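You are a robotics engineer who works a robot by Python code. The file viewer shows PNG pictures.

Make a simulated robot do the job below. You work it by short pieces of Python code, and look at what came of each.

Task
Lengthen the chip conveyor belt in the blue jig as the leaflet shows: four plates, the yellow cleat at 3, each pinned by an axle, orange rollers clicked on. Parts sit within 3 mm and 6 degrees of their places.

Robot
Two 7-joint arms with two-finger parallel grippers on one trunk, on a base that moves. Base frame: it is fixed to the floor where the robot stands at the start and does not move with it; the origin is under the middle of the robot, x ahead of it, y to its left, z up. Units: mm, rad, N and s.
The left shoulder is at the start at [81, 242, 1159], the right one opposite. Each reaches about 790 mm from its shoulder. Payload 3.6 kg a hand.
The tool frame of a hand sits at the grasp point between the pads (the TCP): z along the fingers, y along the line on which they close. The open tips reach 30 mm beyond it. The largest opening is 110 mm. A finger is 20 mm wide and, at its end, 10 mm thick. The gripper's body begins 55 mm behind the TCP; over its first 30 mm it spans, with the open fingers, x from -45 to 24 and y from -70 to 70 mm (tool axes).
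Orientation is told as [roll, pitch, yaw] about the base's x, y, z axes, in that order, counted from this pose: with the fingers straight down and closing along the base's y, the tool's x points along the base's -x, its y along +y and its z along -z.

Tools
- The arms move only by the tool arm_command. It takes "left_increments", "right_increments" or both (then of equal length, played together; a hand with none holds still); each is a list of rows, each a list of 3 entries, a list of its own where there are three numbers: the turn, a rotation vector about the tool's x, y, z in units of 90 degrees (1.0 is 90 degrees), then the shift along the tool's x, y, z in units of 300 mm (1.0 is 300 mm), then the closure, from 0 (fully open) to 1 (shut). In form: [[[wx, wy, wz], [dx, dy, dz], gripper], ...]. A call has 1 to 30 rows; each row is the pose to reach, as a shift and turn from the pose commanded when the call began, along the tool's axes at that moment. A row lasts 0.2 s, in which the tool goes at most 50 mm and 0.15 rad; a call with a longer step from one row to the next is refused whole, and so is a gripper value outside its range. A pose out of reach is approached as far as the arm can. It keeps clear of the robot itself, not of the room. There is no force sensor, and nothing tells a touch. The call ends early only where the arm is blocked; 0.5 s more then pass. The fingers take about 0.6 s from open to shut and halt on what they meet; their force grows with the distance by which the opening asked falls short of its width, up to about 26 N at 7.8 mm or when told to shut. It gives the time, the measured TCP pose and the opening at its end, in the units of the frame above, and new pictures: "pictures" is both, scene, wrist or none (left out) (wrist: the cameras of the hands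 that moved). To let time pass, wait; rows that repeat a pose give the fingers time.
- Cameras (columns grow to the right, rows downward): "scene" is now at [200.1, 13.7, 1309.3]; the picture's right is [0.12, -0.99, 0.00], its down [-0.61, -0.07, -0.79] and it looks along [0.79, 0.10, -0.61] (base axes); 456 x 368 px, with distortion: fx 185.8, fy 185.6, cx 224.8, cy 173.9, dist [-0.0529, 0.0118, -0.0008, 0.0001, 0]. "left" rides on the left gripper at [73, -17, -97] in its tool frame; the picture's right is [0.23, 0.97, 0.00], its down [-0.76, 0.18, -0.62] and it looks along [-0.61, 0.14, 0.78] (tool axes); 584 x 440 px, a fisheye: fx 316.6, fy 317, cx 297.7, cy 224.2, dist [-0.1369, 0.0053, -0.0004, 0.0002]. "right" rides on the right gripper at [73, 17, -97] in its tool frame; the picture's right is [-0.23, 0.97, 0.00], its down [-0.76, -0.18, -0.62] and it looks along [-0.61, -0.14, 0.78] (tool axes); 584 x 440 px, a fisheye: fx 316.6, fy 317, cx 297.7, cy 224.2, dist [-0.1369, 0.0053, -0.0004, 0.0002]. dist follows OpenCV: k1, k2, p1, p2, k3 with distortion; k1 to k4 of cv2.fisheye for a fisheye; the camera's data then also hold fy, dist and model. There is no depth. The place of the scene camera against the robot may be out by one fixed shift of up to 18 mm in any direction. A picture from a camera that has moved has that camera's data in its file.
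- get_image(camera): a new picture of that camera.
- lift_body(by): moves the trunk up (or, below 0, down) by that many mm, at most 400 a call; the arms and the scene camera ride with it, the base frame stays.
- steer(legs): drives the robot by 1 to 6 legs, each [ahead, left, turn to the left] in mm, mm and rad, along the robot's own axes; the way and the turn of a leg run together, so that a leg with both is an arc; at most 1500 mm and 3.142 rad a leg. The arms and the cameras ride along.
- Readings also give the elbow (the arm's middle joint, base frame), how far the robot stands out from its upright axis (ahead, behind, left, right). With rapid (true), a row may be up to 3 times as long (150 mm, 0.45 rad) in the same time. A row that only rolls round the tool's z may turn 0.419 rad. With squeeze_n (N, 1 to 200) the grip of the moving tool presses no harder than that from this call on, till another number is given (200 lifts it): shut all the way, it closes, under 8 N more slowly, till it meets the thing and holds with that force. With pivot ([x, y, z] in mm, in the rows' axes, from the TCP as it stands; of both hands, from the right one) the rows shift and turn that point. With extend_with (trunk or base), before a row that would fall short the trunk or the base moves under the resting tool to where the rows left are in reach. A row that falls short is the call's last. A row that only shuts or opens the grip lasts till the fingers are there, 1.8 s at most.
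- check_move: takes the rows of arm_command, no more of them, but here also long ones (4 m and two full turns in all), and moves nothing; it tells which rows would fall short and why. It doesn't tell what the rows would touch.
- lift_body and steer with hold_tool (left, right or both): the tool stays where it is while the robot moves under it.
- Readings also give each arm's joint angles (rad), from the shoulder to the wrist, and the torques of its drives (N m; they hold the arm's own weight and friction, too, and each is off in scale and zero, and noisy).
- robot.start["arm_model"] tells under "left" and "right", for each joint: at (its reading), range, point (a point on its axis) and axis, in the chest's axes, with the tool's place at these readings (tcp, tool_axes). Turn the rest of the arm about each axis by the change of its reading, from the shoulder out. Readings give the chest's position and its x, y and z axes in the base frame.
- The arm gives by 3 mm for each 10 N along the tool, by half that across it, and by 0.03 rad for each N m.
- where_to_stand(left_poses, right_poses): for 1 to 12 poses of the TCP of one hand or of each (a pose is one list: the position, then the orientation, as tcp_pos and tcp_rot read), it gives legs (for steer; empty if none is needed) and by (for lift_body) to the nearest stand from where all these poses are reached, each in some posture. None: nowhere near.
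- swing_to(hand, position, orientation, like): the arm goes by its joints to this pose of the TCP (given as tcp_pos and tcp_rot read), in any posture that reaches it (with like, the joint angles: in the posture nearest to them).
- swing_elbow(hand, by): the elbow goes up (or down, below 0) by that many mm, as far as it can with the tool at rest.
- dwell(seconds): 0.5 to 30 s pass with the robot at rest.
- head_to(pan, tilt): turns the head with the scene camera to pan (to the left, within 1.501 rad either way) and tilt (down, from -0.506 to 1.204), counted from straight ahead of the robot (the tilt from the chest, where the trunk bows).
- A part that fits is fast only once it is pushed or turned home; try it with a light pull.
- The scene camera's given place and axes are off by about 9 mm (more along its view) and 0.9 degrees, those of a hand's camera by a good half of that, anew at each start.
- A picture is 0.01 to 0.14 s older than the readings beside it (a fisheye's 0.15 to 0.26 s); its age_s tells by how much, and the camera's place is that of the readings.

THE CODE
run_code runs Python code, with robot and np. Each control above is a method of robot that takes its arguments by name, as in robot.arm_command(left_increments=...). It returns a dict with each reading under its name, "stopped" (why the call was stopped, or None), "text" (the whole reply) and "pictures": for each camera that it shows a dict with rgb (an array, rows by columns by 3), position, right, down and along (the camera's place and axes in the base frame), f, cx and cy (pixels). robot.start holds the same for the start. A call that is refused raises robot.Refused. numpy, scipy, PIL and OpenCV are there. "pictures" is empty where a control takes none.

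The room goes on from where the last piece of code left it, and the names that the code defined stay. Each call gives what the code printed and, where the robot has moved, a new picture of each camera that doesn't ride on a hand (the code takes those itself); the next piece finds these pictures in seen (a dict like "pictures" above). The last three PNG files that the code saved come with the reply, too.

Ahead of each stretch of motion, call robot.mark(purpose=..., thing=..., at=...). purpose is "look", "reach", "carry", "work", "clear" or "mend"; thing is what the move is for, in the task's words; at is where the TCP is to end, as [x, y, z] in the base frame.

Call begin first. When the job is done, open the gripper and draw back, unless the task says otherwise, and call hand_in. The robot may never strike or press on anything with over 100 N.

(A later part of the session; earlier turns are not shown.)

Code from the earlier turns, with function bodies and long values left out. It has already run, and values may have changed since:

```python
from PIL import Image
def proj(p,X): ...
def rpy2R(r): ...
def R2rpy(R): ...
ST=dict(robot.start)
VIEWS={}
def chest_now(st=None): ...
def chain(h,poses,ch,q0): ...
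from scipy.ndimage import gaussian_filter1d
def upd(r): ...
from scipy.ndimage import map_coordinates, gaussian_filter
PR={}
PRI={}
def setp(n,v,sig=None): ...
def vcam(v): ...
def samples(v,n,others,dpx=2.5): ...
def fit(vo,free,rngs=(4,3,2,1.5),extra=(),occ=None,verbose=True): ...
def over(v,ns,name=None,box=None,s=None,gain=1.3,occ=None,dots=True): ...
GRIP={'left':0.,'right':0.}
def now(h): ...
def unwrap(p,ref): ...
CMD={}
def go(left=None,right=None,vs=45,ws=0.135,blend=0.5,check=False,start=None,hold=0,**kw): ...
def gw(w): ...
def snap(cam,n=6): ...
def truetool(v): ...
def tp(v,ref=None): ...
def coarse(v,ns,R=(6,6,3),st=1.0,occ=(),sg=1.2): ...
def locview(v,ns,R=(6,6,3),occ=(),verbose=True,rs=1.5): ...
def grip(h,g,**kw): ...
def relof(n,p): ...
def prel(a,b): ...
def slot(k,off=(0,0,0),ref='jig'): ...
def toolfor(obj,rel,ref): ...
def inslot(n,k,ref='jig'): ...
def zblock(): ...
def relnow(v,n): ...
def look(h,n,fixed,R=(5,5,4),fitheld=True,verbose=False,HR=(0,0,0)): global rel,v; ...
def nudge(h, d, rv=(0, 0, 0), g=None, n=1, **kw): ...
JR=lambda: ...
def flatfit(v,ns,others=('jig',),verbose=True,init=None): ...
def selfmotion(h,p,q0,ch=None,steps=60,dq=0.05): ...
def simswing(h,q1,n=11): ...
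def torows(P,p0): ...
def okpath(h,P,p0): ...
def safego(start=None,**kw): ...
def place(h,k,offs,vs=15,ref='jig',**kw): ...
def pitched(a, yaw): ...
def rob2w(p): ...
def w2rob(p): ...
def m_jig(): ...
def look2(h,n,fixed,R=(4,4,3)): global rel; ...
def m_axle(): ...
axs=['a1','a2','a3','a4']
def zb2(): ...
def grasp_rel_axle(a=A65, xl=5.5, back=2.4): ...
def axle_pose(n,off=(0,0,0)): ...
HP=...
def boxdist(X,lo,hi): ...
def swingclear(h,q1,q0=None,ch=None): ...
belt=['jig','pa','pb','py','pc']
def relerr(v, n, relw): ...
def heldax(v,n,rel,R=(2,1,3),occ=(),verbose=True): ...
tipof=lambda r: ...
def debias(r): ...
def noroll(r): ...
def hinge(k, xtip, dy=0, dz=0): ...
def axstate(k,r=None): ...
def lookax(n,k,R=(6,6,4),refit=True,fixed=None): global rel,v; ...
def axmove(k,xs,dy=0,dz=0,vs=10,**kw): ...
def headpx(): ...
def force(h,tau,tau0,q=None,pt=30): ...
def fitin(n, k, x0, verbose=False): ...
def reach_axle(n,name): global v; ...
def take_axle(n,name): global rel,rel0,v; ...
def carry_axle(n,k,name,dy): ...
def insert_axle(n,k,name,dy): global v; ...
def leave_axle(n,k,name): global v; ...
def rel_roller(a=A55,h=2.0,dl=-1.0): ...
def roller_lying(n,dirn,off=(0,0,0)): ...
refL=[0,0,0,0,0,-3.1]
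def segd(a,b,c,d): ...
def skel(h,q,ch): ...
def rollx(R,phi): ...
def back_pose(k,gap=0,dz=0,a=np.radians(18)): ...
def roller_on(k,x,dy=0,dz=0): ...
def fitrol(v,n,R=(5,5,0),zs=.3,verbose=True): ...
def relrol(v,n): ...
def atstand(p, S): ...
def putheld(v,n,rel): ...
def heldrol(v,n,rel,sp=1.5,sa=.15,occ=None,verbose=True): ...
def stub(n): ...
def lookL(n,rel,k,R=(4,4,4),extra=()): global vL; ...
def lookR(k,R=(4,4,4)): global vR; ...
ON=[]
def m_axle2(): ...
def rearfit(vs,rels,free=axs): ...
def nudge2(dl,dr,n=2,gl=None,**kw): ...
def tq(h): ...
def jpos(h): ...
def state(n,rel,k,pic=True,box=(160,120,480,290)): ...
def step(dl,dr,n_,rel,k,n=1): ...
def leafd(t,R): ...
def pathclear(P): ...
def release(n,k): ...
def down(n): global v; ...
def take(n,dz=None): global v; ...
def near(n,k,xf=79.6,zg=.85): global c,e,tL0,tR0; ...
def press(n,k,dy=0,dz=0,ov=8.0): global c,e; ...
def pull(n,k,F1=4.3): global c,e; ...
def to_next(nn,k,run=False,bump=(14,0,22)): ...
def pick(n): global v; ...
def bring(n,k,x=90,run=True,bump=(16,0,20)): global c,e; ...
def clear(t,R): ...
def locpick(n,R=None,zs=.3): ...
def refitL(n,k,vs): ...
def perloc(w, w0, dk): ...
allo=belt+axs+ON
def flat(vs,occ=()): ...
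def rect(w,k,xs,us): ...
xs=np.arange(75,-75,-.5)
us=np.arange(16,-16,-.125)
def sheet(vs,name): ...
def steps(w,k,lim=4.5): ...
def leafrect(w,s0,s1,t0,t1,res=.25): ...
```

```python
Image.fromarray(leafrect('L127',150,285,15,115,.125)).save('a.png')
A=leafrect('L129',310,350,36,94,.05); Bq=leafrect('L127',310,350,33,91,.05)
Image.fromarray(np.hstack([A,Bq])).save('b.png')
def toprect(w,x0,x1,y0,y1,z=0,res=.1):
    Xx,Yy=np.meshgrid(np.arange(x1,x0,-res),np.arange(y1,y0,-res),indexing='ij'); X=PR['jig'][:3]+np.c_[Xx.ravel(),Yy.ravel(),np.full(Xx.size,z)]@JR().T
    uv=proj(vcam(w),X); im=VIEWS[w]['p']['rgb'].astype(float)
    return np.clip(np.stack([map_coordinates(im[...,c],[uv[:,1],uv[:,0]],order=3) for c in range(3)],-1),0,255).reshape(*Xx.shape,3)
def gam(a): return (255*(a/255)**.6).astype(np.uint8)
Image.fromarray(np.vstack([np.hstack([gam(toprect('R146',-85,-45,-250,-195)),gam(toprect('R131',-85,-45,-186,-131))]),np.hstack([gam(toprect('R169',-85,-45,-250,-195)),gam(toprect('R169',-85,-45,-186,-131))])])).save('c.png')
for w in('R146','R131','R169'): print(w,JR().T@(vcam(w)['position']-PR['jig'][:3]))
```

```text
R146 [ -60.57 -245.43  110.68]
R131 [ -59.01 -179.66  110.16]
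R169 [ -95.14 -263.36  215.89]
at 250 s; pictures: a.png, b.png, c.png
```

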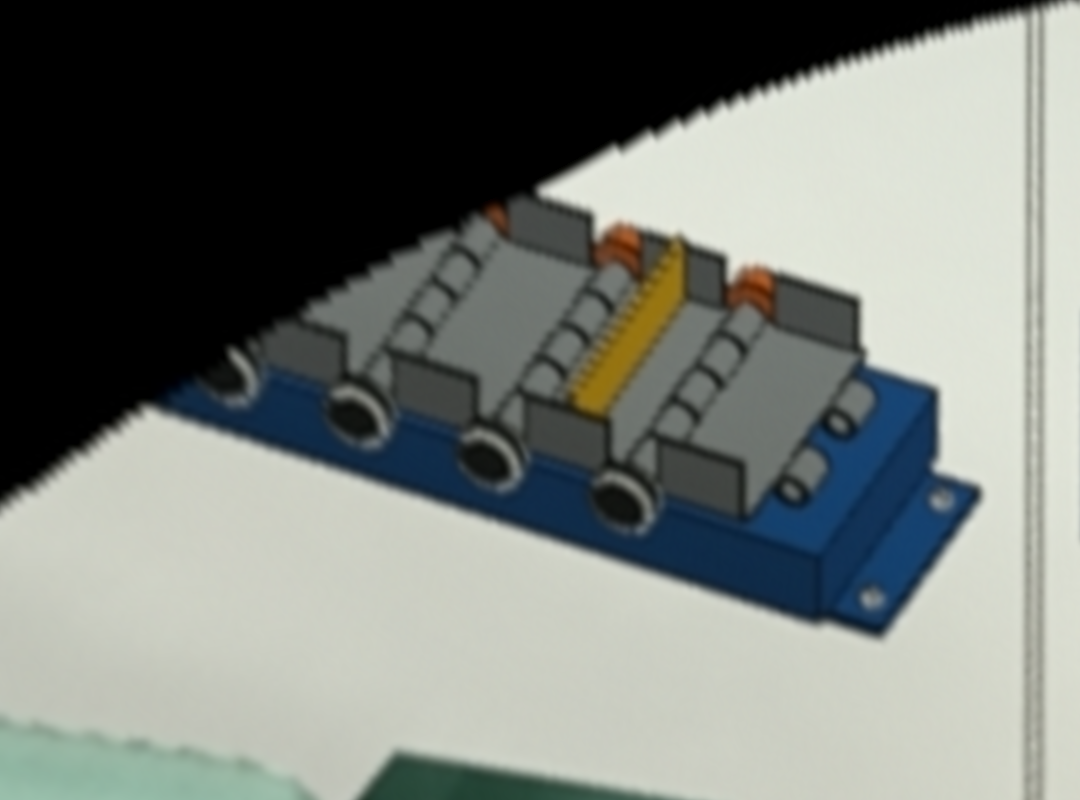

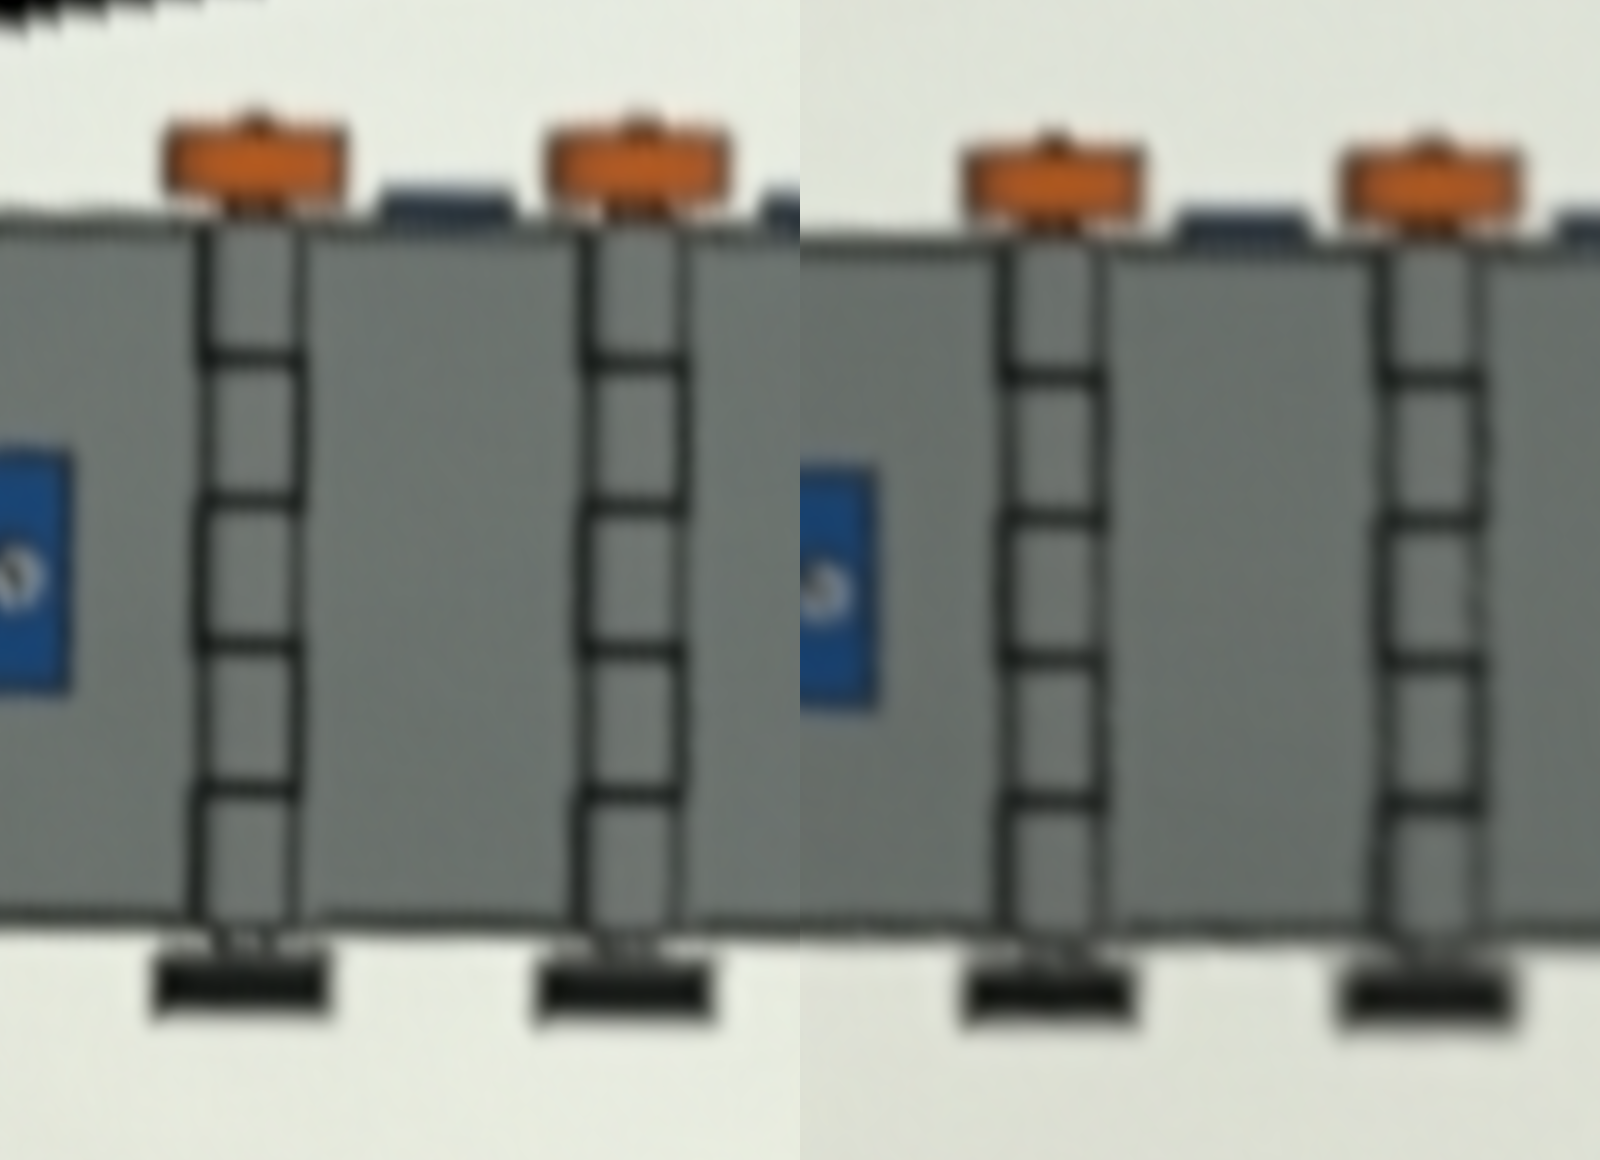

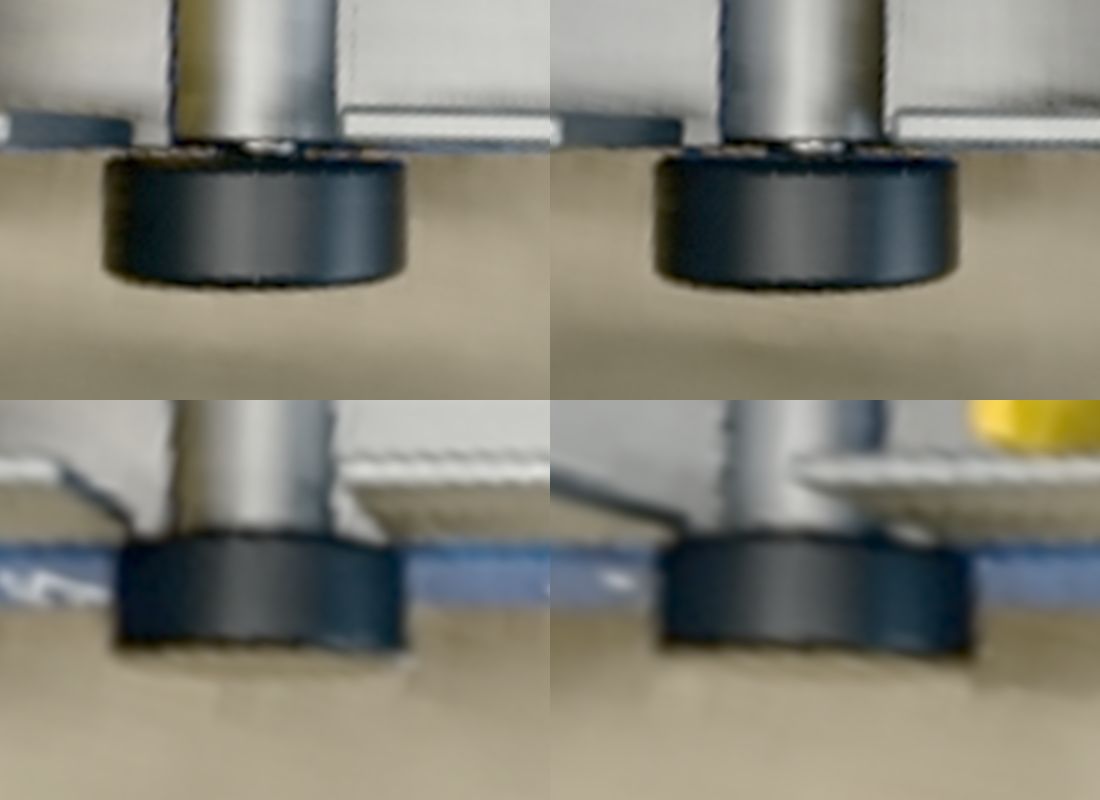

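```python
for k,(n,dy) in enumerate(zip(belt[1:],(.85,1.65,2.2,2.25)),1): setp(n,np.r_[slot(k)[0]+JR()@[.8,dy,0],0,0,PR['jig'][5]],[1,1,.02,.0003,.0003,.01])
for w in('L168','R169'): locview(w,belt,R=(2,2,2),rs=3,verbose=False,occ=axs+ON)
def cleat_pose(dy,zt,a=np.radians(7),x=0):
    R=rpy2R(pitched(a,PR['jig'][5])); p=PR['jig'][:3]+JR()@np.array([x,-190.5+dy,zt]); return unwrap(np.r_[p-R@np.array([0,0,30]),R2rpy(R)],refL)
sL=tp('L168',CMD['left']); sR=tp('R169',CMD['right'])
C0=cleat_pose(-3,48); C1=cleat_pose(-3,15); print(C0,C1)
parkR=unwrap(np.array([600,-100,1035,-0.5,0.27,3.04]),sR)
wl=[np.r_[C0[:3]+JR()@[25,5,22],C0[3:]*.8+sL[3:]*.2,gw(34)],np.r_[C0,gw(32)],np.r_[C1,gw(32)]]
P=go(left=wl,right=[parkR],start={'left':sL,'right':sR},check=True,vs=30)
print(pathclear(P['left'])['belt'],pathclear(P['right'])['belt'])
print([round(np.linalg.norm((a[:3]+HP@rpy2R(a[3:6]).T)[:,None]-(b[:3]+HP@rpy2R(b[3:6]).T)[None],axis=2).min()) for a,b in zip(P['left'],P['right'])])
ch=chest_now(); oL=chain('left',[sL]+[w[:6] for w in wl],ch,ST['left_joint angles']); oR=chain('right',[sR,parkR],ch,ST['right_joint angles']); print(oL[-1],oR[-1])
```

```text
[623.44 157.88 977.86   0.     0.12  -3.08] [623.44 157.88 944.86   0.     0.12  -3.08]
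left 10 rows: every row is in reach
right 10 rows: right hand would fall short: row 2, 3, 4, 5, 6, 7, 8 (row 2: joint 4 at its end (1 is at the shoulder); short by 27.0 mm and 0.035 rad; another posture of the arm reaches the last pose; with extend_with the robot looks for a place from which the rows are in reach)
[67, 56, 46, 39, 36, 33, 26, 10, 0, 0] [47, 46, 45, 49, 63, 74, 92, 113, 135, 144]
[178, 154, 137, 132, 121, 118, 123, 133, 154, 166]
(array([ 1.97,  0.31, -1.88,  1.95, -2.03,  1.55,  1.34]), np.float64(0.028745307657054242), array([ 607.13,  434.69, 1213.38]), np.float64(0.5633752740326761)) (array([ 1.5 ,  1.24, -1.14,  2.22,  2.13, -1.45, -1.85]), np.float64(35.79364447229311), array([ 339.61, -379.33, 1135.23]), np.float64(0.020000000000000018))
at 250 s; pictures: scene
```

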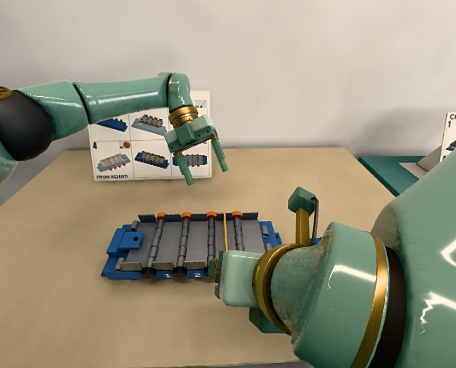

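```python
C0=unwrap(cleat_pose(-3,48),sR); C1=unwrap(cleat_pose(-3,15),sR)
wr=[np.r_[C0[:3]+JR()@[-25,-3,18],C0[3:]*.8+sR[3:]*.2,gw(34)],np.r_[C0,gw(32)],np.r_[C1,gw(32)]]
parkL=np.r_[sL[:3]+[-15,200,30],sL[3:]]
P=go(left=[parkL],right=wr,start={'left':sL,'right':sR},check=True,vs=25)
print(pathclear(P['left']),pathclear(P['right'])['belt'])
print([round(np.linalg.norm((a[:3]+HP@rpy2R(a[3:6]).T)[:,None]-(b[:3]+HP@rpy2R(b[3:6]).T)[None],axis=2).min()) for a,b in zip(P['left'],P['right'])])
oL=chain('left',[sL,parkL],ch,ST['left_joint angles']); oR=chain('right',[sR]+[w[:6] for w in wr],ch,ST['right_joint angles']); print(oL[-1]); [print(o) for o in oR]
print(np.array(skel('left',oL[-1][0],ch)),np.array(skel('right',oR[-1][0],ch)))
print(HP.min(0),HP.max(0))
```

```text
left 10 rows: every row is in reach
right 10 rows: every row is in reach
{'belt': [73, 76, 78, 81, 83, 86, 89, 92, 94, 95], 'table': [142, 146, 149, 153, 156, 160, 163, 167, 170, 171], 'leaf': [112, 113, 115, 116, 117, 118, 120, 121, 122, 123]} [44, 36, 31, 29, 28, 23, 14, 0, 0, 0]
[182, 165, 151, 141, 138, 139, 144, 157, 174, 183]
(array([ 2.02,  0.77, -1.95,  1.08, -1.62,  2.44, -0.56]), np.float64(0.12141241778720738), array([ 558.89,  569.89, 1208.9 ]), np.float64(0.4258387135131203))
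(array([ 1.97,  0.29, -1.67,  2.49,  1.64, -1.71, -0.42]), np.float64(4.750892773246686), array([ 538.75, -175.59, 1219.56]), np.float64(0.020000000000000018))
(array([ 1.89,  0.2 , -1.62,  1.95,  2.04, -1.75, -0.99]), np.float64(0.03352311071402136), array([ 550.49, -147.24, 1197.63]), np.float64(0.0568005261558544))
(array([ 1.83,  0.14, -1.62,  1.77,  2.1 , -1.82, -1.1 ]), np.float64(0.03365447305553003), array([ 555.93, -129.19, 1179.54]), np.float64(0.53897179991869))
(array([ 1.74,  0.14, -1.63,  1.77,  2.  , -1.81, -1.1 ]), np.float64(0.03679472684432682), array([ 556.97, -129.08, 1151.45]), np.float64(0.5381892647379838))
[[ 301.43  399.95 1154.2 ]
 [ 558.89  569.89 1208.9 ]
 [ 837.24  491.35 1196.85]
 [ 763.13  439.6  1096.67]] [[ 247.39  -80.41 1154.25]
 [ 556.97 -129.08 1151.45]
 [ 600.31  156.59 1133.43]
 [ 616.73  157.5   999.45]]
[ -45.  -58. -135.] [100.  58.  30.]
at 250 s; pictures: scene
```

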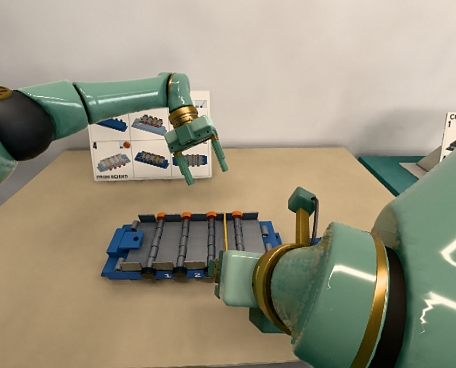

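```python
C1=unwrap(cleat_pose(-3,16),sR); wr[-1]=np.r_[C1,gw(28)]
robot.mark(purpose='mend',thing='yellow cleat plate',at=C1[:3].tolist())
safego(left=[parkL],right=wr,start={'left':sL,'right':sR},vs=22)
vR=snap('right'); locview(vR,belt,R=(4,4,3),rs=3,occ=axs+ON); t,Rt=truetool(vR)
print('tip centre',JR().T@(t+30*Rt[:,2]-PR['jig'][:3])-[0,-190.5,0],'yaw err',np.degrees(tp(vR,C1)-C1)[3:],'cam',JR().T@(vcam(vR)['position']-PR['jig'][:3]))
over(vR,allo,'a.png',box=(0,0,584,440),s=2)
print(*['| %s %s'%steps(vR,k) for k in(1,2,3,4)])
```

```text
left 11 rows; err [-4.68  0.83  1.61] [ 1.2  2.8 -0.5] w 79.5 q [ 2.07  0.77 -2.05  1.11 -1.51  2.37 -0.54]
right 11 rows; err [-1.74  0.92  0.14] [ 4.   0.8 -1.6] w 28.2 q [ 1.89  0.11 -1.78  1.77  2.02 -1.61 -1.17]
fit: R171/jig n533 0.48 R171/pa n425 0.48 R171/pb n527 0.40 R171/py n805 0.34 R171/pc n652 0.50
dv_R171 [-1.99 -3.42 -1.13 -7.09  1.83  0.11] sd [0.05 0.1  0.03 0.62 0.3  0.19]
tip centre [ 1.04 -1.89 16.66] yaw err [ 0.16 -0.48 -0.04] cam [  58.56 -210.64  149.4 ]
| [0.31 0.9  0.53 1.03] 0.64 | [0.4  0.94 0.73 0.94] 0.79 | [ 0.38  0.7  -2.65   nan] 0.94 | [  nan -0.74   nan -1.54] 1.0
at 254 s; pictures: scene, a.png
```

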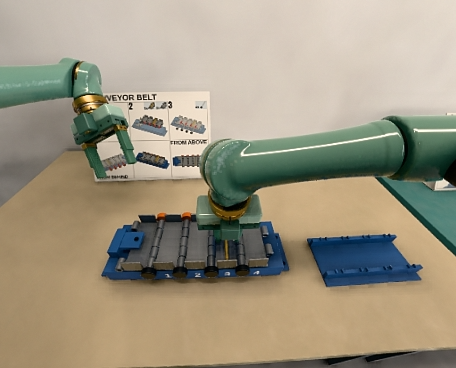

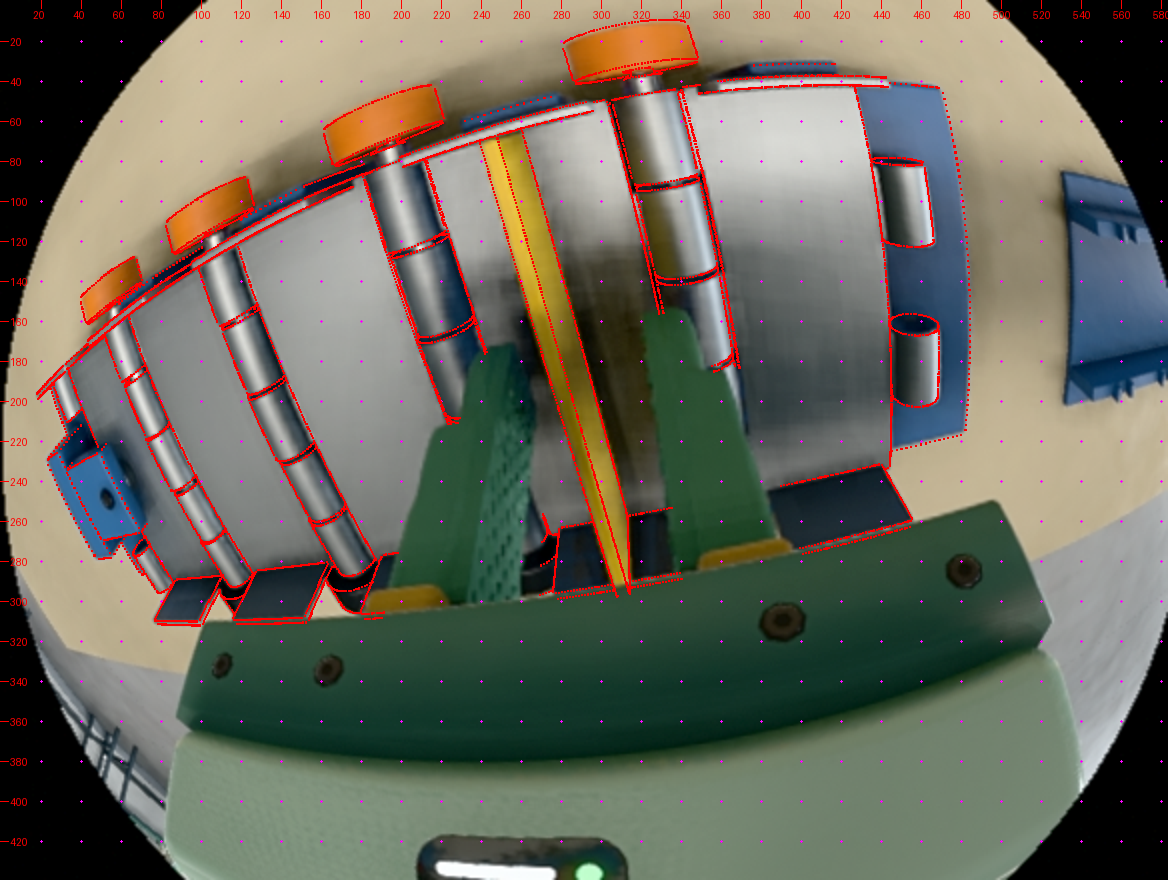

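```python
from PIL import ImageDraw
def panel(w,k,x0,x1,z=0,hw=36):
    y=31.75-63.5*k; im=Image.fromarray(gam(toprect(w,x0,x1,y-hw,y+hw,z))); d=ImageDraw.Draw(im)
    for x in range(int(np.ceil(x0/5))*5,x1,5): d.line([0,(x1-x)*10,14,(x1-x)*10],fill='red'); d.text((16,(x1-x)*10-5),str(x),fill='red')
    d.line([hw*10,0,hw*10,20],fill='red'); d.line([hw*10,im.size[1]-20,hw*10,im.size[1]],fill='red')
    return np.array(im)
Image.fromarray(np.vstack([np.hstack([panel(vR,1,45,85),panel(vR,2,45,85)]),np.hstack([panel(vR,3,45,85),panel(vR,4,45,85)])])).save('a.png')
v171=vR
```

```text
at 254 s; pictures: a.png
```

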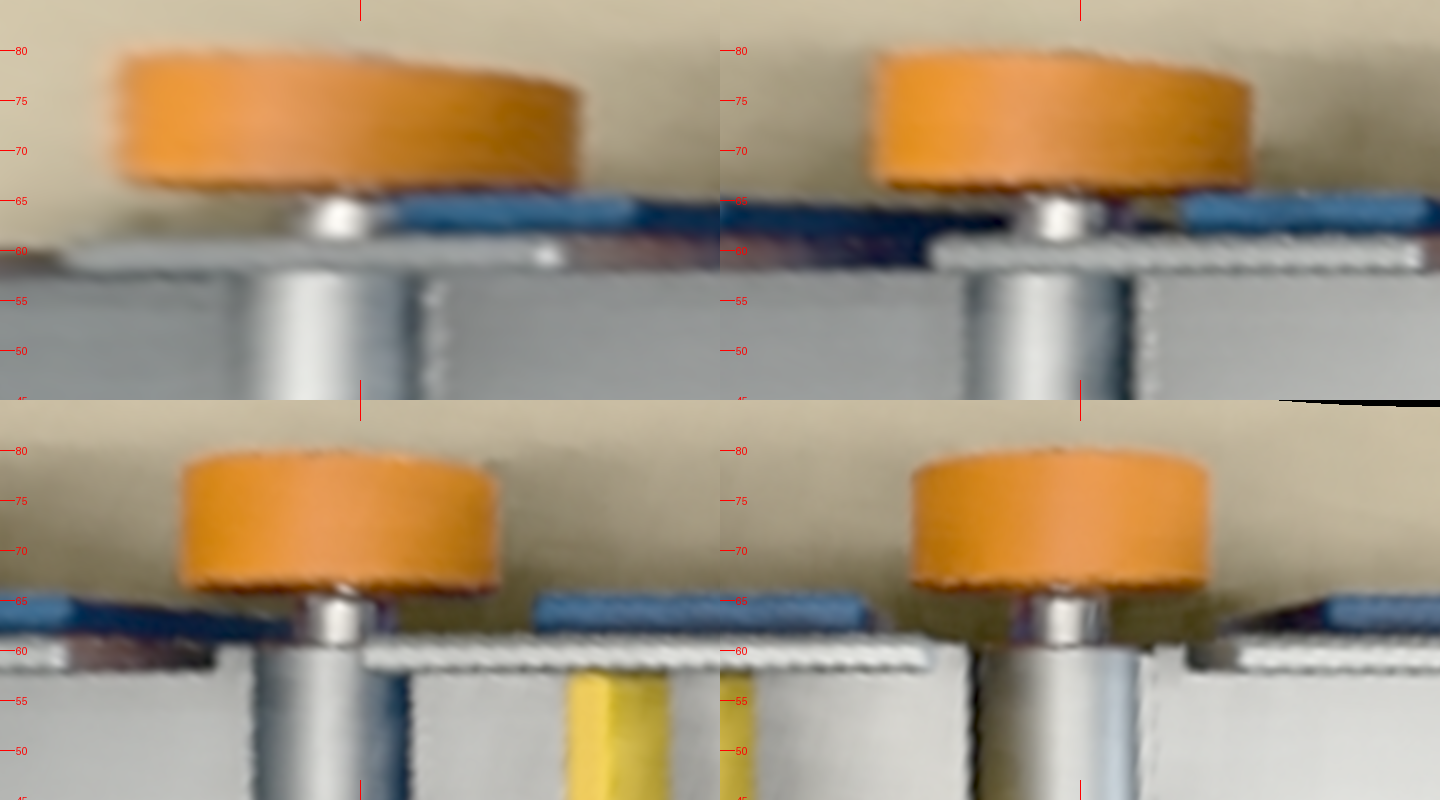

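```python
robot.mark(purpose='mend',thing='yellow cleat plate',at=CMD['right'][:3].tolist())
tR0=tq('right')
r=upd(robot.arm_command(right_increments=[[[0,0,0],[0,0,0],gw(w)] for w in (19,12.8,9.7,6.5)])); GRIP['right']=gw(6.5)
print('w',ST['right_grip_width'],force('right',tq('right'),tR0)[0])
vR=snap('right'); PR['dv_'+vR]=PR['dv_'+v171].copy()
for n in belt[1:]: PRI[n]=(PR[n].copy(),np.array([1,3,.02,.0003,.0003,.02]))
locview(vR,['jig','pa'],R=(1,1,1),rs=3,occ=belt+axs+ON,verbose=False); print(PR['dv_'+vR],PR['dv_'+v171])
for n in belt[2:]:
    d,sc=coarse(vR,[n],(0,3,0),st=.25,occ=allo); PR[n][:3]+=d
fit({vR:belt},belt[1:],(2,1.5,1.2),occ=axs+ON,verbose=False)
for k,n in enumerate(belt[1:],1): inslot(n,k)
print(*['| %s %s'%steps(vR,k) for k in(1,2,3,4)])
over(vR,allo,'a.png',box=(0,0,584,330),s=2)
A=VIEWS[v171]['p']['rgb'].astype(int); Bq=VIEWS[vR]['p']['rgb'].astype(int); Image.fromarray(np.clip(128+2*(Bq-A),0,255).astype(np.uint8)[:330]).resize((1168,660)).save('b.png')
```

```text
w 7.0 [ 0.21 -0.69 -1.55]
[ 0.62 -1.95 -0.35 -2.66 -0.98  2.34] [-1.99 -3.42 -1.13 -7.09  1.83  0.11]
pa vs place 1 [ 0.53  0.87 -0.  ] deg [ 0.   -0.   -0.22]
pb vs place 2 [0.35 1.31 0.01] deg [ 0.    0.   -0.29]
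py vs place 3 [ 0.24  0.4  -0.  ] deg [-0.    0.   -0.18]
pc vs place 4 [0.01 1.4  0.03] deg [-0.01  0.01  0.03]
| [0.56 0.96 0.53 1.15] 0.64 | [0.38 0.91 0.63 0.93] 0.79 | [-0.95 -0.42 -1.97   nan] 0.95 | [ 1.6   0.64 -2.15   nan] 1.0
at 255 s; pictures: scene, a.png, b.png
```

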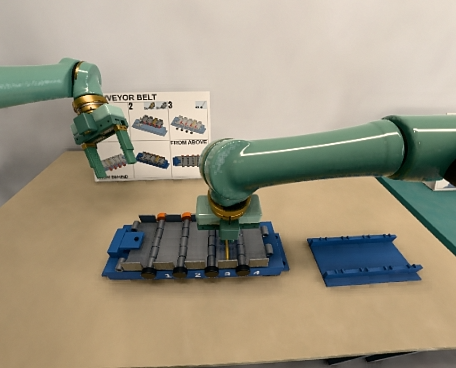

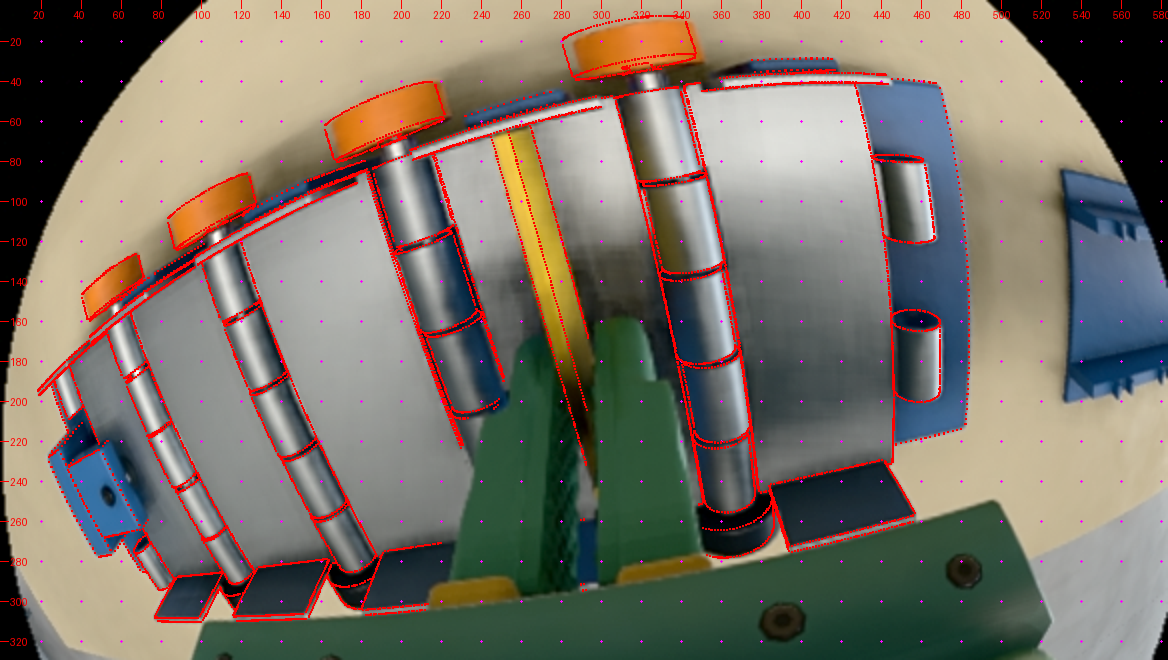

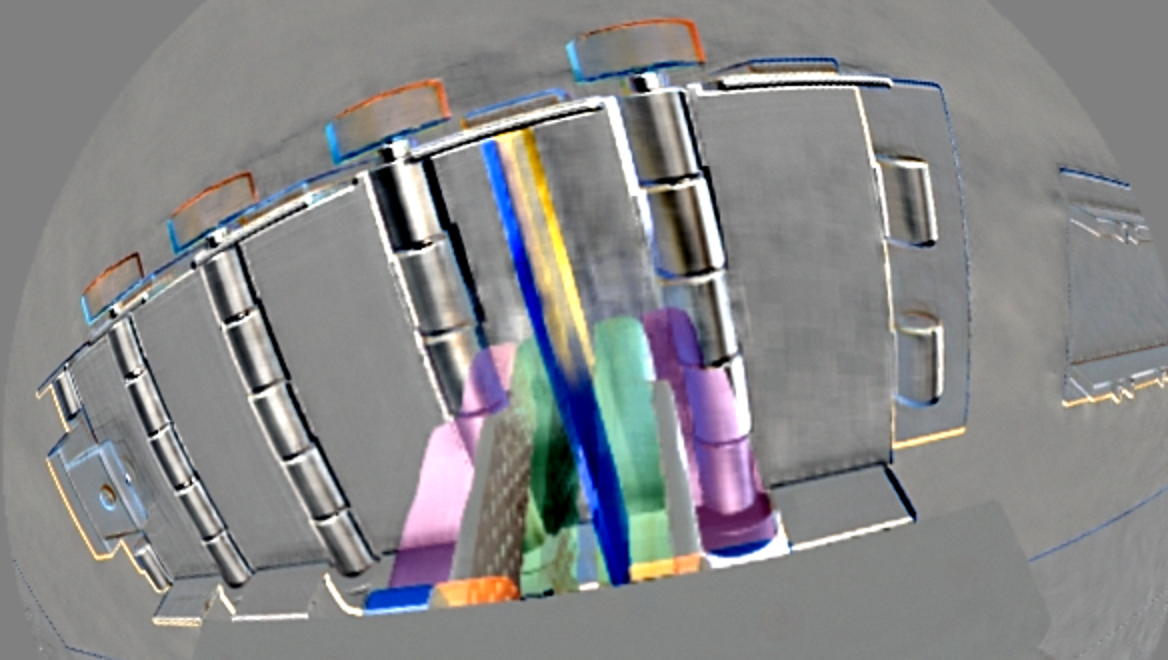

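```python
def push_pose(ym,xc,zc=7.5,a=np.radians(12)):
    R=rpy2R(pitched(a,PR['jig'][5])); p=PR['jig'][:3]+JR()@np.array([xc,ym,zc]); return unwrap(np.r_[p-R@np.array([-9.6,0,30]),R2rpy(R)],CMD['right'])
sR=tp(vR,CMD['right']); ch=chest_now()
for a in (12,18,24):
    ps=[sR,push_pose(-190.5,86,a=np.radians(a)),push_pose(-63.5,90,a=np.radians(a))]
    o=chain('right',ps,ch,ST['right_joint angles']); print(a,o[1],o[2])
    SL=skel('left',np.array(ST['left_joint angles']),ch); SR=skel('right',o[2][0],ch)
    sl=now('left'); b=ps[2]; print(' arms',min(segd(*SL[i:i+2],*SR[j:j+2]) for i in range(3) for j in range(3)),'hands',np.linalg.norm((sl[:3]+HP@rpy2R(sl[3:6]).T)[:,None]-(b[:3]+HP@rpy2R(b[3:6]).T)[None],axis=2).min(),pathclear([b])['leaf'])
    go(right=[ps[2]],start={'right':sR},check=True)
```

```text
12 (array([ 1.63,  0.04, -1.52,  1.4 ,  1.83, -1.83, -1.37]), np.float64(0.00016060648589476836), array([ 556.6 ,  -99.54, 1122.36]), np.float64(0.44579622091064247)) (array([ 1.6 , -0.38, -1.48,  0.89,  1.76, -1.83, -1.45]), np.float64(17.29405698108534), array([ 536.42,   31.38, 1120.39]), np.float64(0.020000000000000018))
 arms 172.63828223448806 hands 37.13402219232198 [188]
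right 5 rows: every row is in reach
18 (array([ 1.63,  0.08, -1.55,  1.51,  1.71, -1.79, -1.3 ]), np.float64(0.000134153777529501), array([ 555.69, -109.61, 1121.41]), np.float64(0.478137364283311)) (array([ 1.59, -0.35, -1.51,  1.04,  1.66, -1.8 , -1.35]), np.float64(0.0001457000101160743), array([ 539.21,   22.55, 1117.06]), np.float64(0.050344666606905286))
 arms 177.57242222652155 hands 40.716642894817255 [189]
right 5 rows: every row is in reach
24 (array([ 1.62,  0.1 , -1.57,  1.61,  1.59, -1.77, -1.23]), np.float64(0.00012983361560636476), array([ 554.47, -117.38, 1118.32]), np.float64(0.503231221663563)) (array([ 1.58, -0.32, -1.54,  1.16,  1.55, -1.79, -1.26]), np.float64(0.00014267152310145755), array([ 541.92,   12.33, 1112.44]), np.float64(0.08503166923307265))
 arms 187.74849418354125 hands 46.72957662213627 [191]
right 5 rows: every row is in reach
at 255 s; pictures: scene
```

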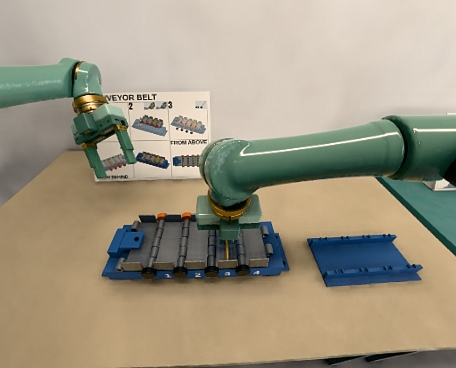

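```python
a18=np.radians(18)
B0=push_pose(-189.7,86,a=a18)
wr=[np.r_[sR[:3]+JR()@[4,1,32],sR[3:],gw(30)],np.r_[B0[:3]+JR()@[4,0,44],B0[3:],gw(53.5)],np.r_[B0[:3]+JR()@[3,0,14],B0[3:]],B0]
sL=unwrap(now('left'),refL); parkL=np.r_[sL[:3]+[-50,150,10],sL[3:]]
P=go(left=[parkL],right=wr,start={'left':sL,'right':sR},check=True,vs=25)
for p in P['right']:
    R=rpy2R(p[3:6]); print((JR().T@(p[:3]+R@[-9.6,0,30]-PR['jig'][:3])).round(1),round(110*(1-p[6])))
print(pathclear(P['left']))
```

```text
left 8 rows: every row is in reach
right 8 rows: every row is in reach
[  -8.4 -191.8   25.8] 13
[  -0.4 -191.2   44.4] 28
[  23.  -190.7   49.4] 37
[  47.4 -190.3   50.1] 43
[  71.9 -190.    50.3] 49
[  88.5 -189.7   37. ] 53
[  87.4 -189.7   16.5] 53
[  86.  -189.7    7.5] 54
{'belt': [94, 93, 96, 105, 116, 125, 137, 143], 'table': [173, 175, 176, 178, 179, 181, 182, 183], 'leaf': [130, 135, 140, 145, 151, 156, 161, 163]}
at 255 s; pictures: scene
```

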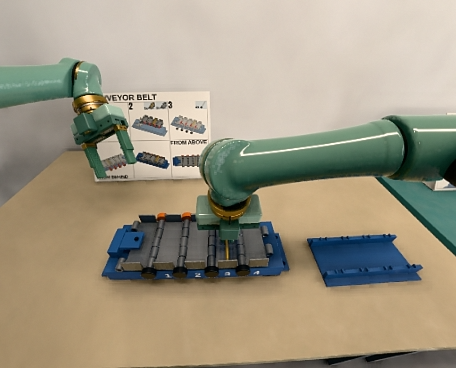

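```python
robot.mark(purpose='mend',thing='third and fourth axles',at=B0[:3].tolist())
grip('right',gw(18))
safego(left=[parkL],right=wr,start={'left':sL,'right':sR},vs=20)
PR['sh_rol'][:]=[15.0,6.0,3.3]
for k,(n,dy) in enumerate(zip(ON,(.5,1.2,.9,.9)),1): setp(n,np.r_[PR['jig'][:3]+JR()@[71.9,31.75-63.5*k+dy,-.5],0,0,PR['jig'][5]],[3,1,.3,1e-6,.01,.01])
def lookP(ym,name='a.png'):
    global vR
    vR=snap('right'); locview(vR,belt,R=(4,4,3),rs=3,occ=axs+ON,verbose=False); t,Rt=truetool(vR)
    e=JR().T@(t+Rt@[-9.6,0,30]-PR['jig'][:3])-[0,ym,0]; print(vR,'corner',e,'rot err deg',np.degrees(tp(vR,B0)-B0)[3:],'cam',JR().T@(vcam(vR)['position']-PR['jig'][:3]))
    for n in ON: PRI[n]=(PR[n].copy(),np.array([3,1,.2,1e-6,.01,.01]))
    for n in ON:
        if len(samples(vR,n,allo)[0])>20: d,sc=coarse(vR,[n],(3,0,0),st=.5,occ=allo); PR[n][:3]+=d
    fit({vR:ON},ON,(2,1.5,1.2),occ=belt+axs,verbose=False)
    print('rollers',[(JR().T@(PR[n][:3]-PR['jig'][:3])-[0,31.75-63.5*k,0])[:2].round(2).tolist() for k,n in enumerate(ON,1)])
    over(vR,belt+ON,name,box=(60,40,540,320),s=3,occ=axs); return e
e=lookP(-189.7)
```

```text
width 17.9
left 10 rows; err [ 1.6 -0.3  1.3] [0. 0. 0.] w 79.5 q [ 2.31  1.   -2.39  1.1  -1.79  2.66 -1.07]
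right 10 rows; err [-2.79 -1.69  1.02] [-5.   8.8 -5.6] w 54.0 q [ 1.8   0.07 -1.76  1.55  1.77 -1.55 -1.31]
R173 corner [85.34 -1.5   7.2 ] rot err deg [-0.38  0.14 -0.29] cam [ 124.04 -210.78  151.62]
rollers [[72.01, 0.24], [71.95, 0.58], [71.86, 0.84], [71.82, 0.51]]
at 259 s; pictures: scene, a.png
```

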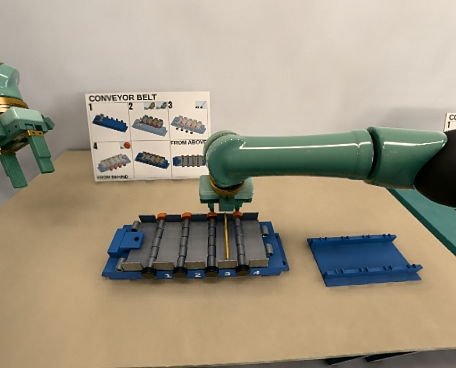

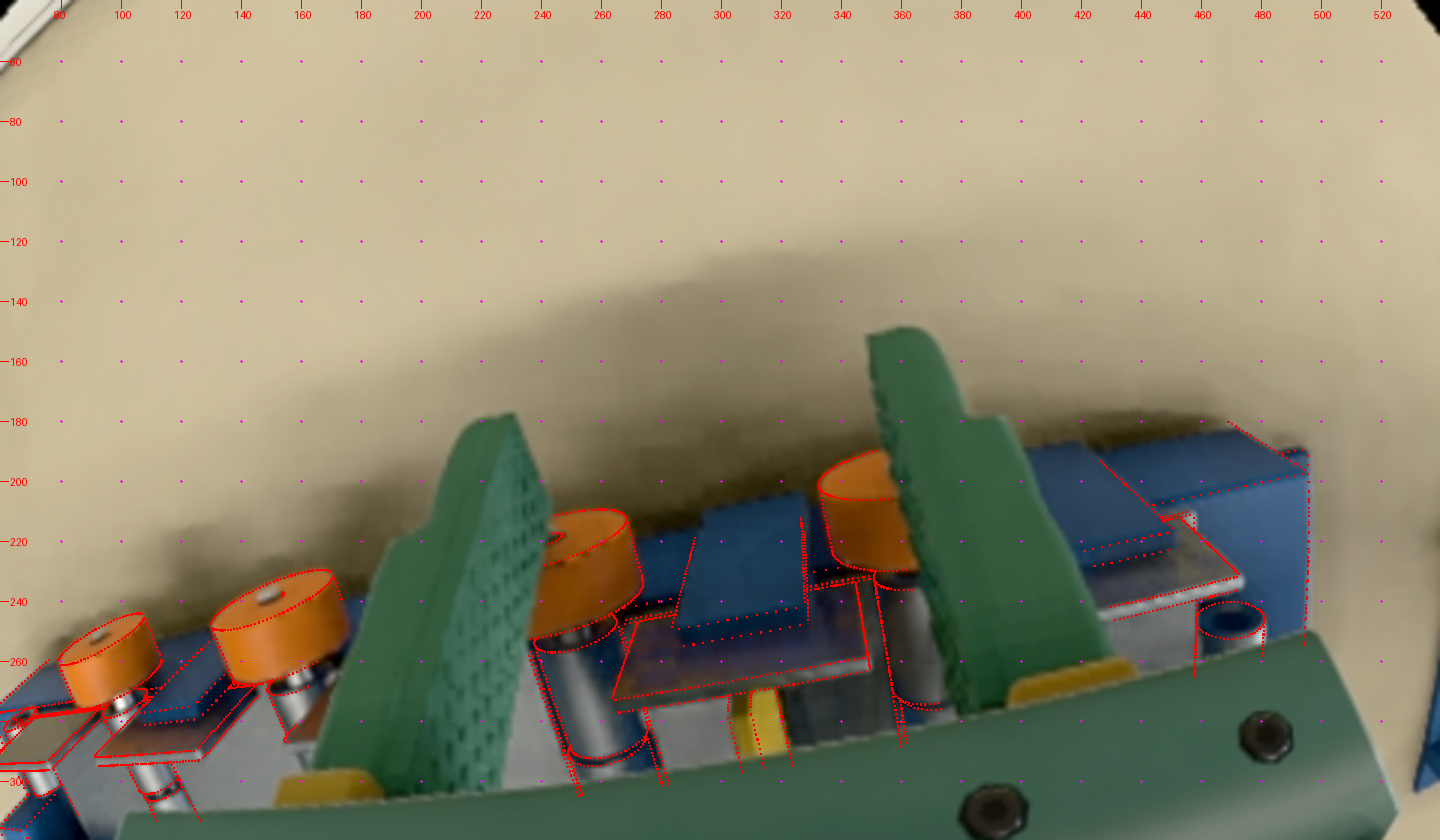

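```python
tR0=tq('right')
nudge2(None,[-6.2,1.2,0],n=4)
e=lookP(-189.7); print(force('right',tq('right'),tR0)[0])
```

```text
R174 corner [81.31  0.    7.55] rot err deg [-0.39  0.16 -0.29] cam [ 119.95 -209.3   151.99]
rollers [[72.05, 0.07], [71.91, 0.64], [71.71, 0.69], [71.52, 0.6]]
[-1.16 -0.26 -1.91]
at 260 s; pictures: scene, a.png
```

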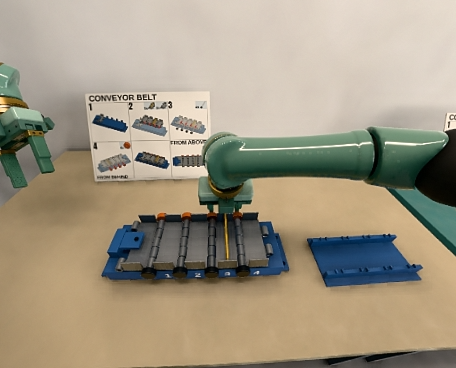

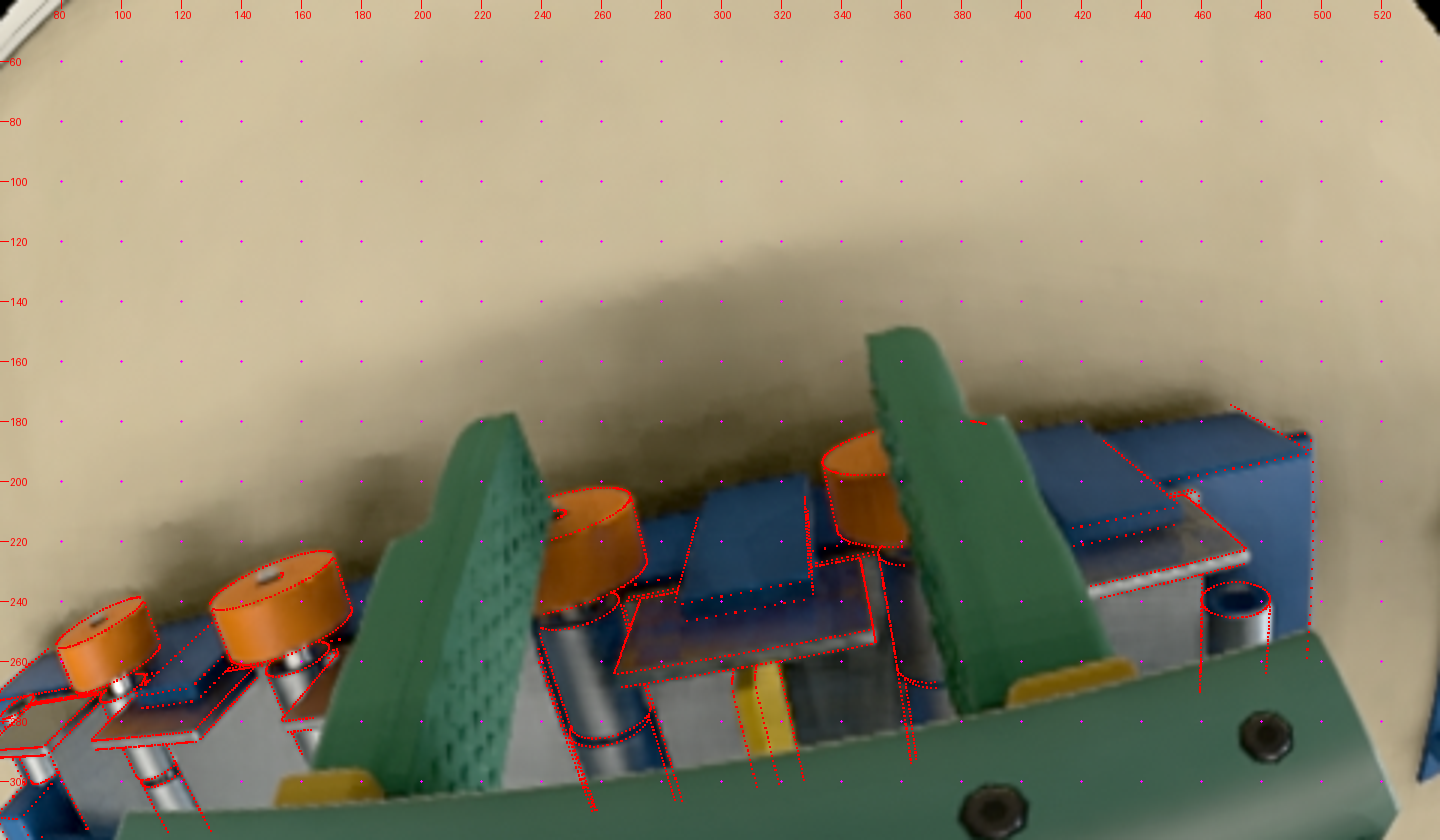

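```python
nudge2(None,[-2.8,0,0],n=3)
e=lookP(-189.7); print(force('right',tq('right'),tR0)[0])
```

```text
R175 corner [77.86  0.5   7.8 ] rot err deg [-0.37  0.19 -0.32] cam [ 116.42 -208.77  152.27]
rollers [[72.03, 0.09], [72.02, 0.61], [68.3, 0.73], [68.08, 0.49]]
[-0.2   0.28 -3.35]
at 261 s; pictures: scene, a.png
```

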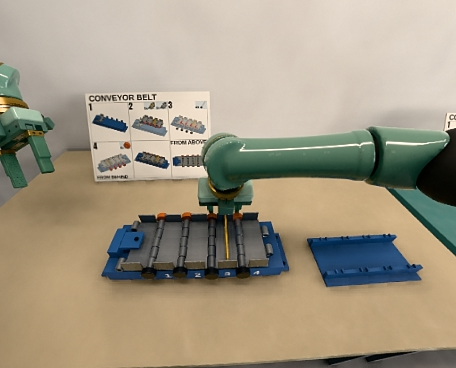

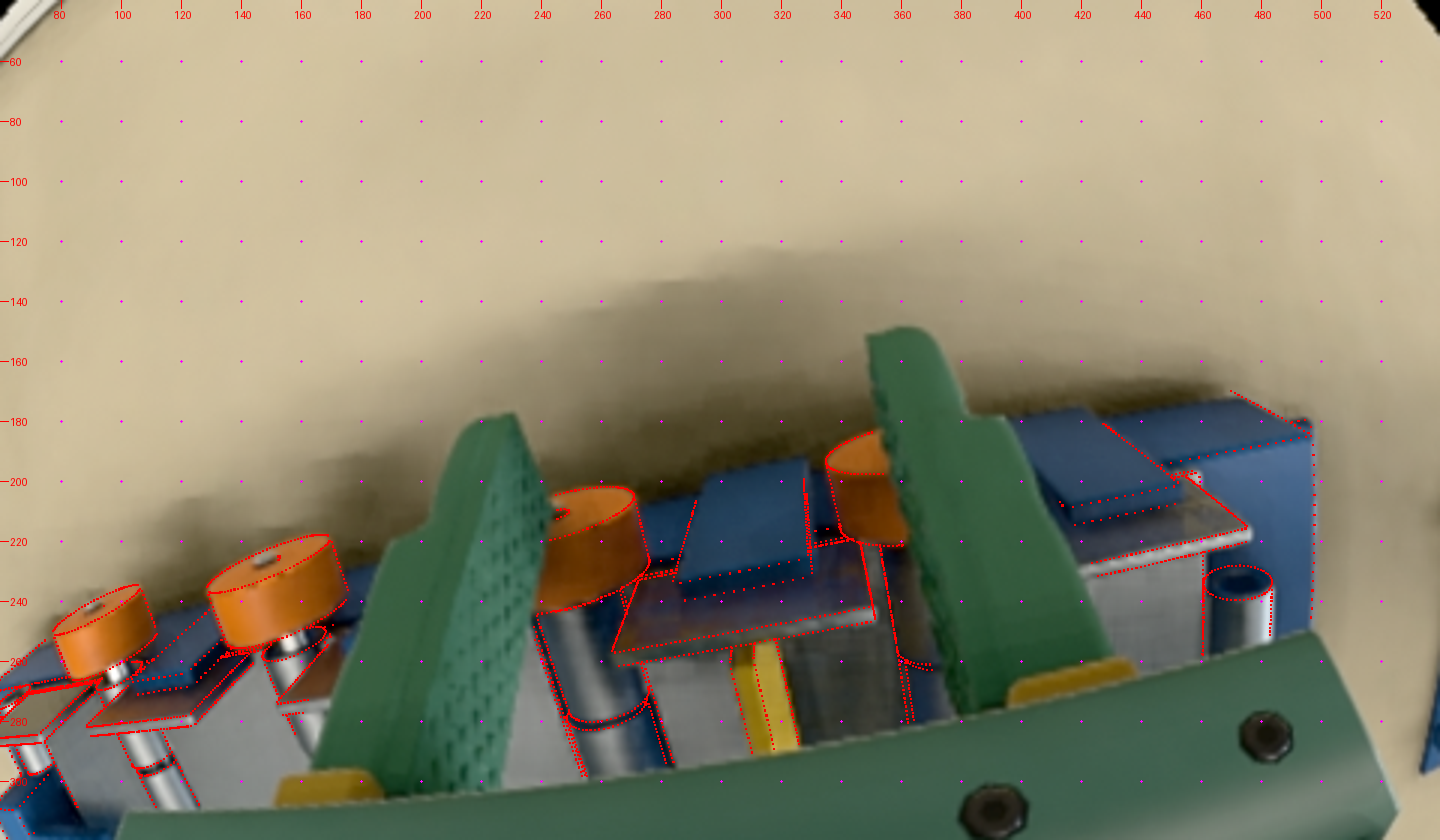

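```python
sR=tp(vR,CMD['right']); B0=push_pose(-62.9,85.5,a=a18)
wr=[np.r_[sR[:3]+JR()@[14,6,2],sR[3:]],np.r_[B0[:3]+JR()@[8,-12,1],B0[3:]],B0]
P=go(right=wr,start={'right':sR},check=True,vs=25)
Cn=np.array([JR().T@(p[:3]+rpy2R(p[3:6])@[-9.6,0,30]-PR['jig'][:3]) for p in P['right']]); print(Cn.round(1))
sl=now('left'); dh=np.linalg.norm((sl[:3]+HP@rpy2R(sl[3:6]).T)[:,None]-(B0[:3]+HP@rpy2R(B0[3:6]).T)[None],axis=2).min(); print('hands',dh)
assert dh>90 and Cn[1:,0].min()>85
robot.mark(purpose='mend',thing='first and second axles',at=B0[:3].tolist())
safego(right=wr,start={'right':sR},vs=25)
e=lookP(-62.9); tR0=tq('right')
```

```text
right 7 rows: every row is in reach
[[  85.  -183.1    8.8]
 [  91.9 -163.4    9.5]
 [  92.5 -139.8    9.3]
 [  92.9 -116.1    9. ]
 [  93.   -92.5    8.7]
 [  89.2  -71.6    8. ]
 [  85.5  -62.9    7.5]]
hands 185.94859778027902
right 7 rows; err [-3.74  0.25  1.02] [3.  4.8 3.4] w 54.0 q [ 1.76 -0.35 -1.73  1.1   1.83 -1.61 -1.34]
R176 corner [83.57 -0.27  7.2 ] rot err deg [ 0.24 -0.19  0.21] cam [123.2  -81.05 151.6 ]
rollers [[72.01, 0.5], [71.94, 0.86], [67.42, 1.05], [67.19, 1.15]]
at 262 s; pictures: scene, a.png
```

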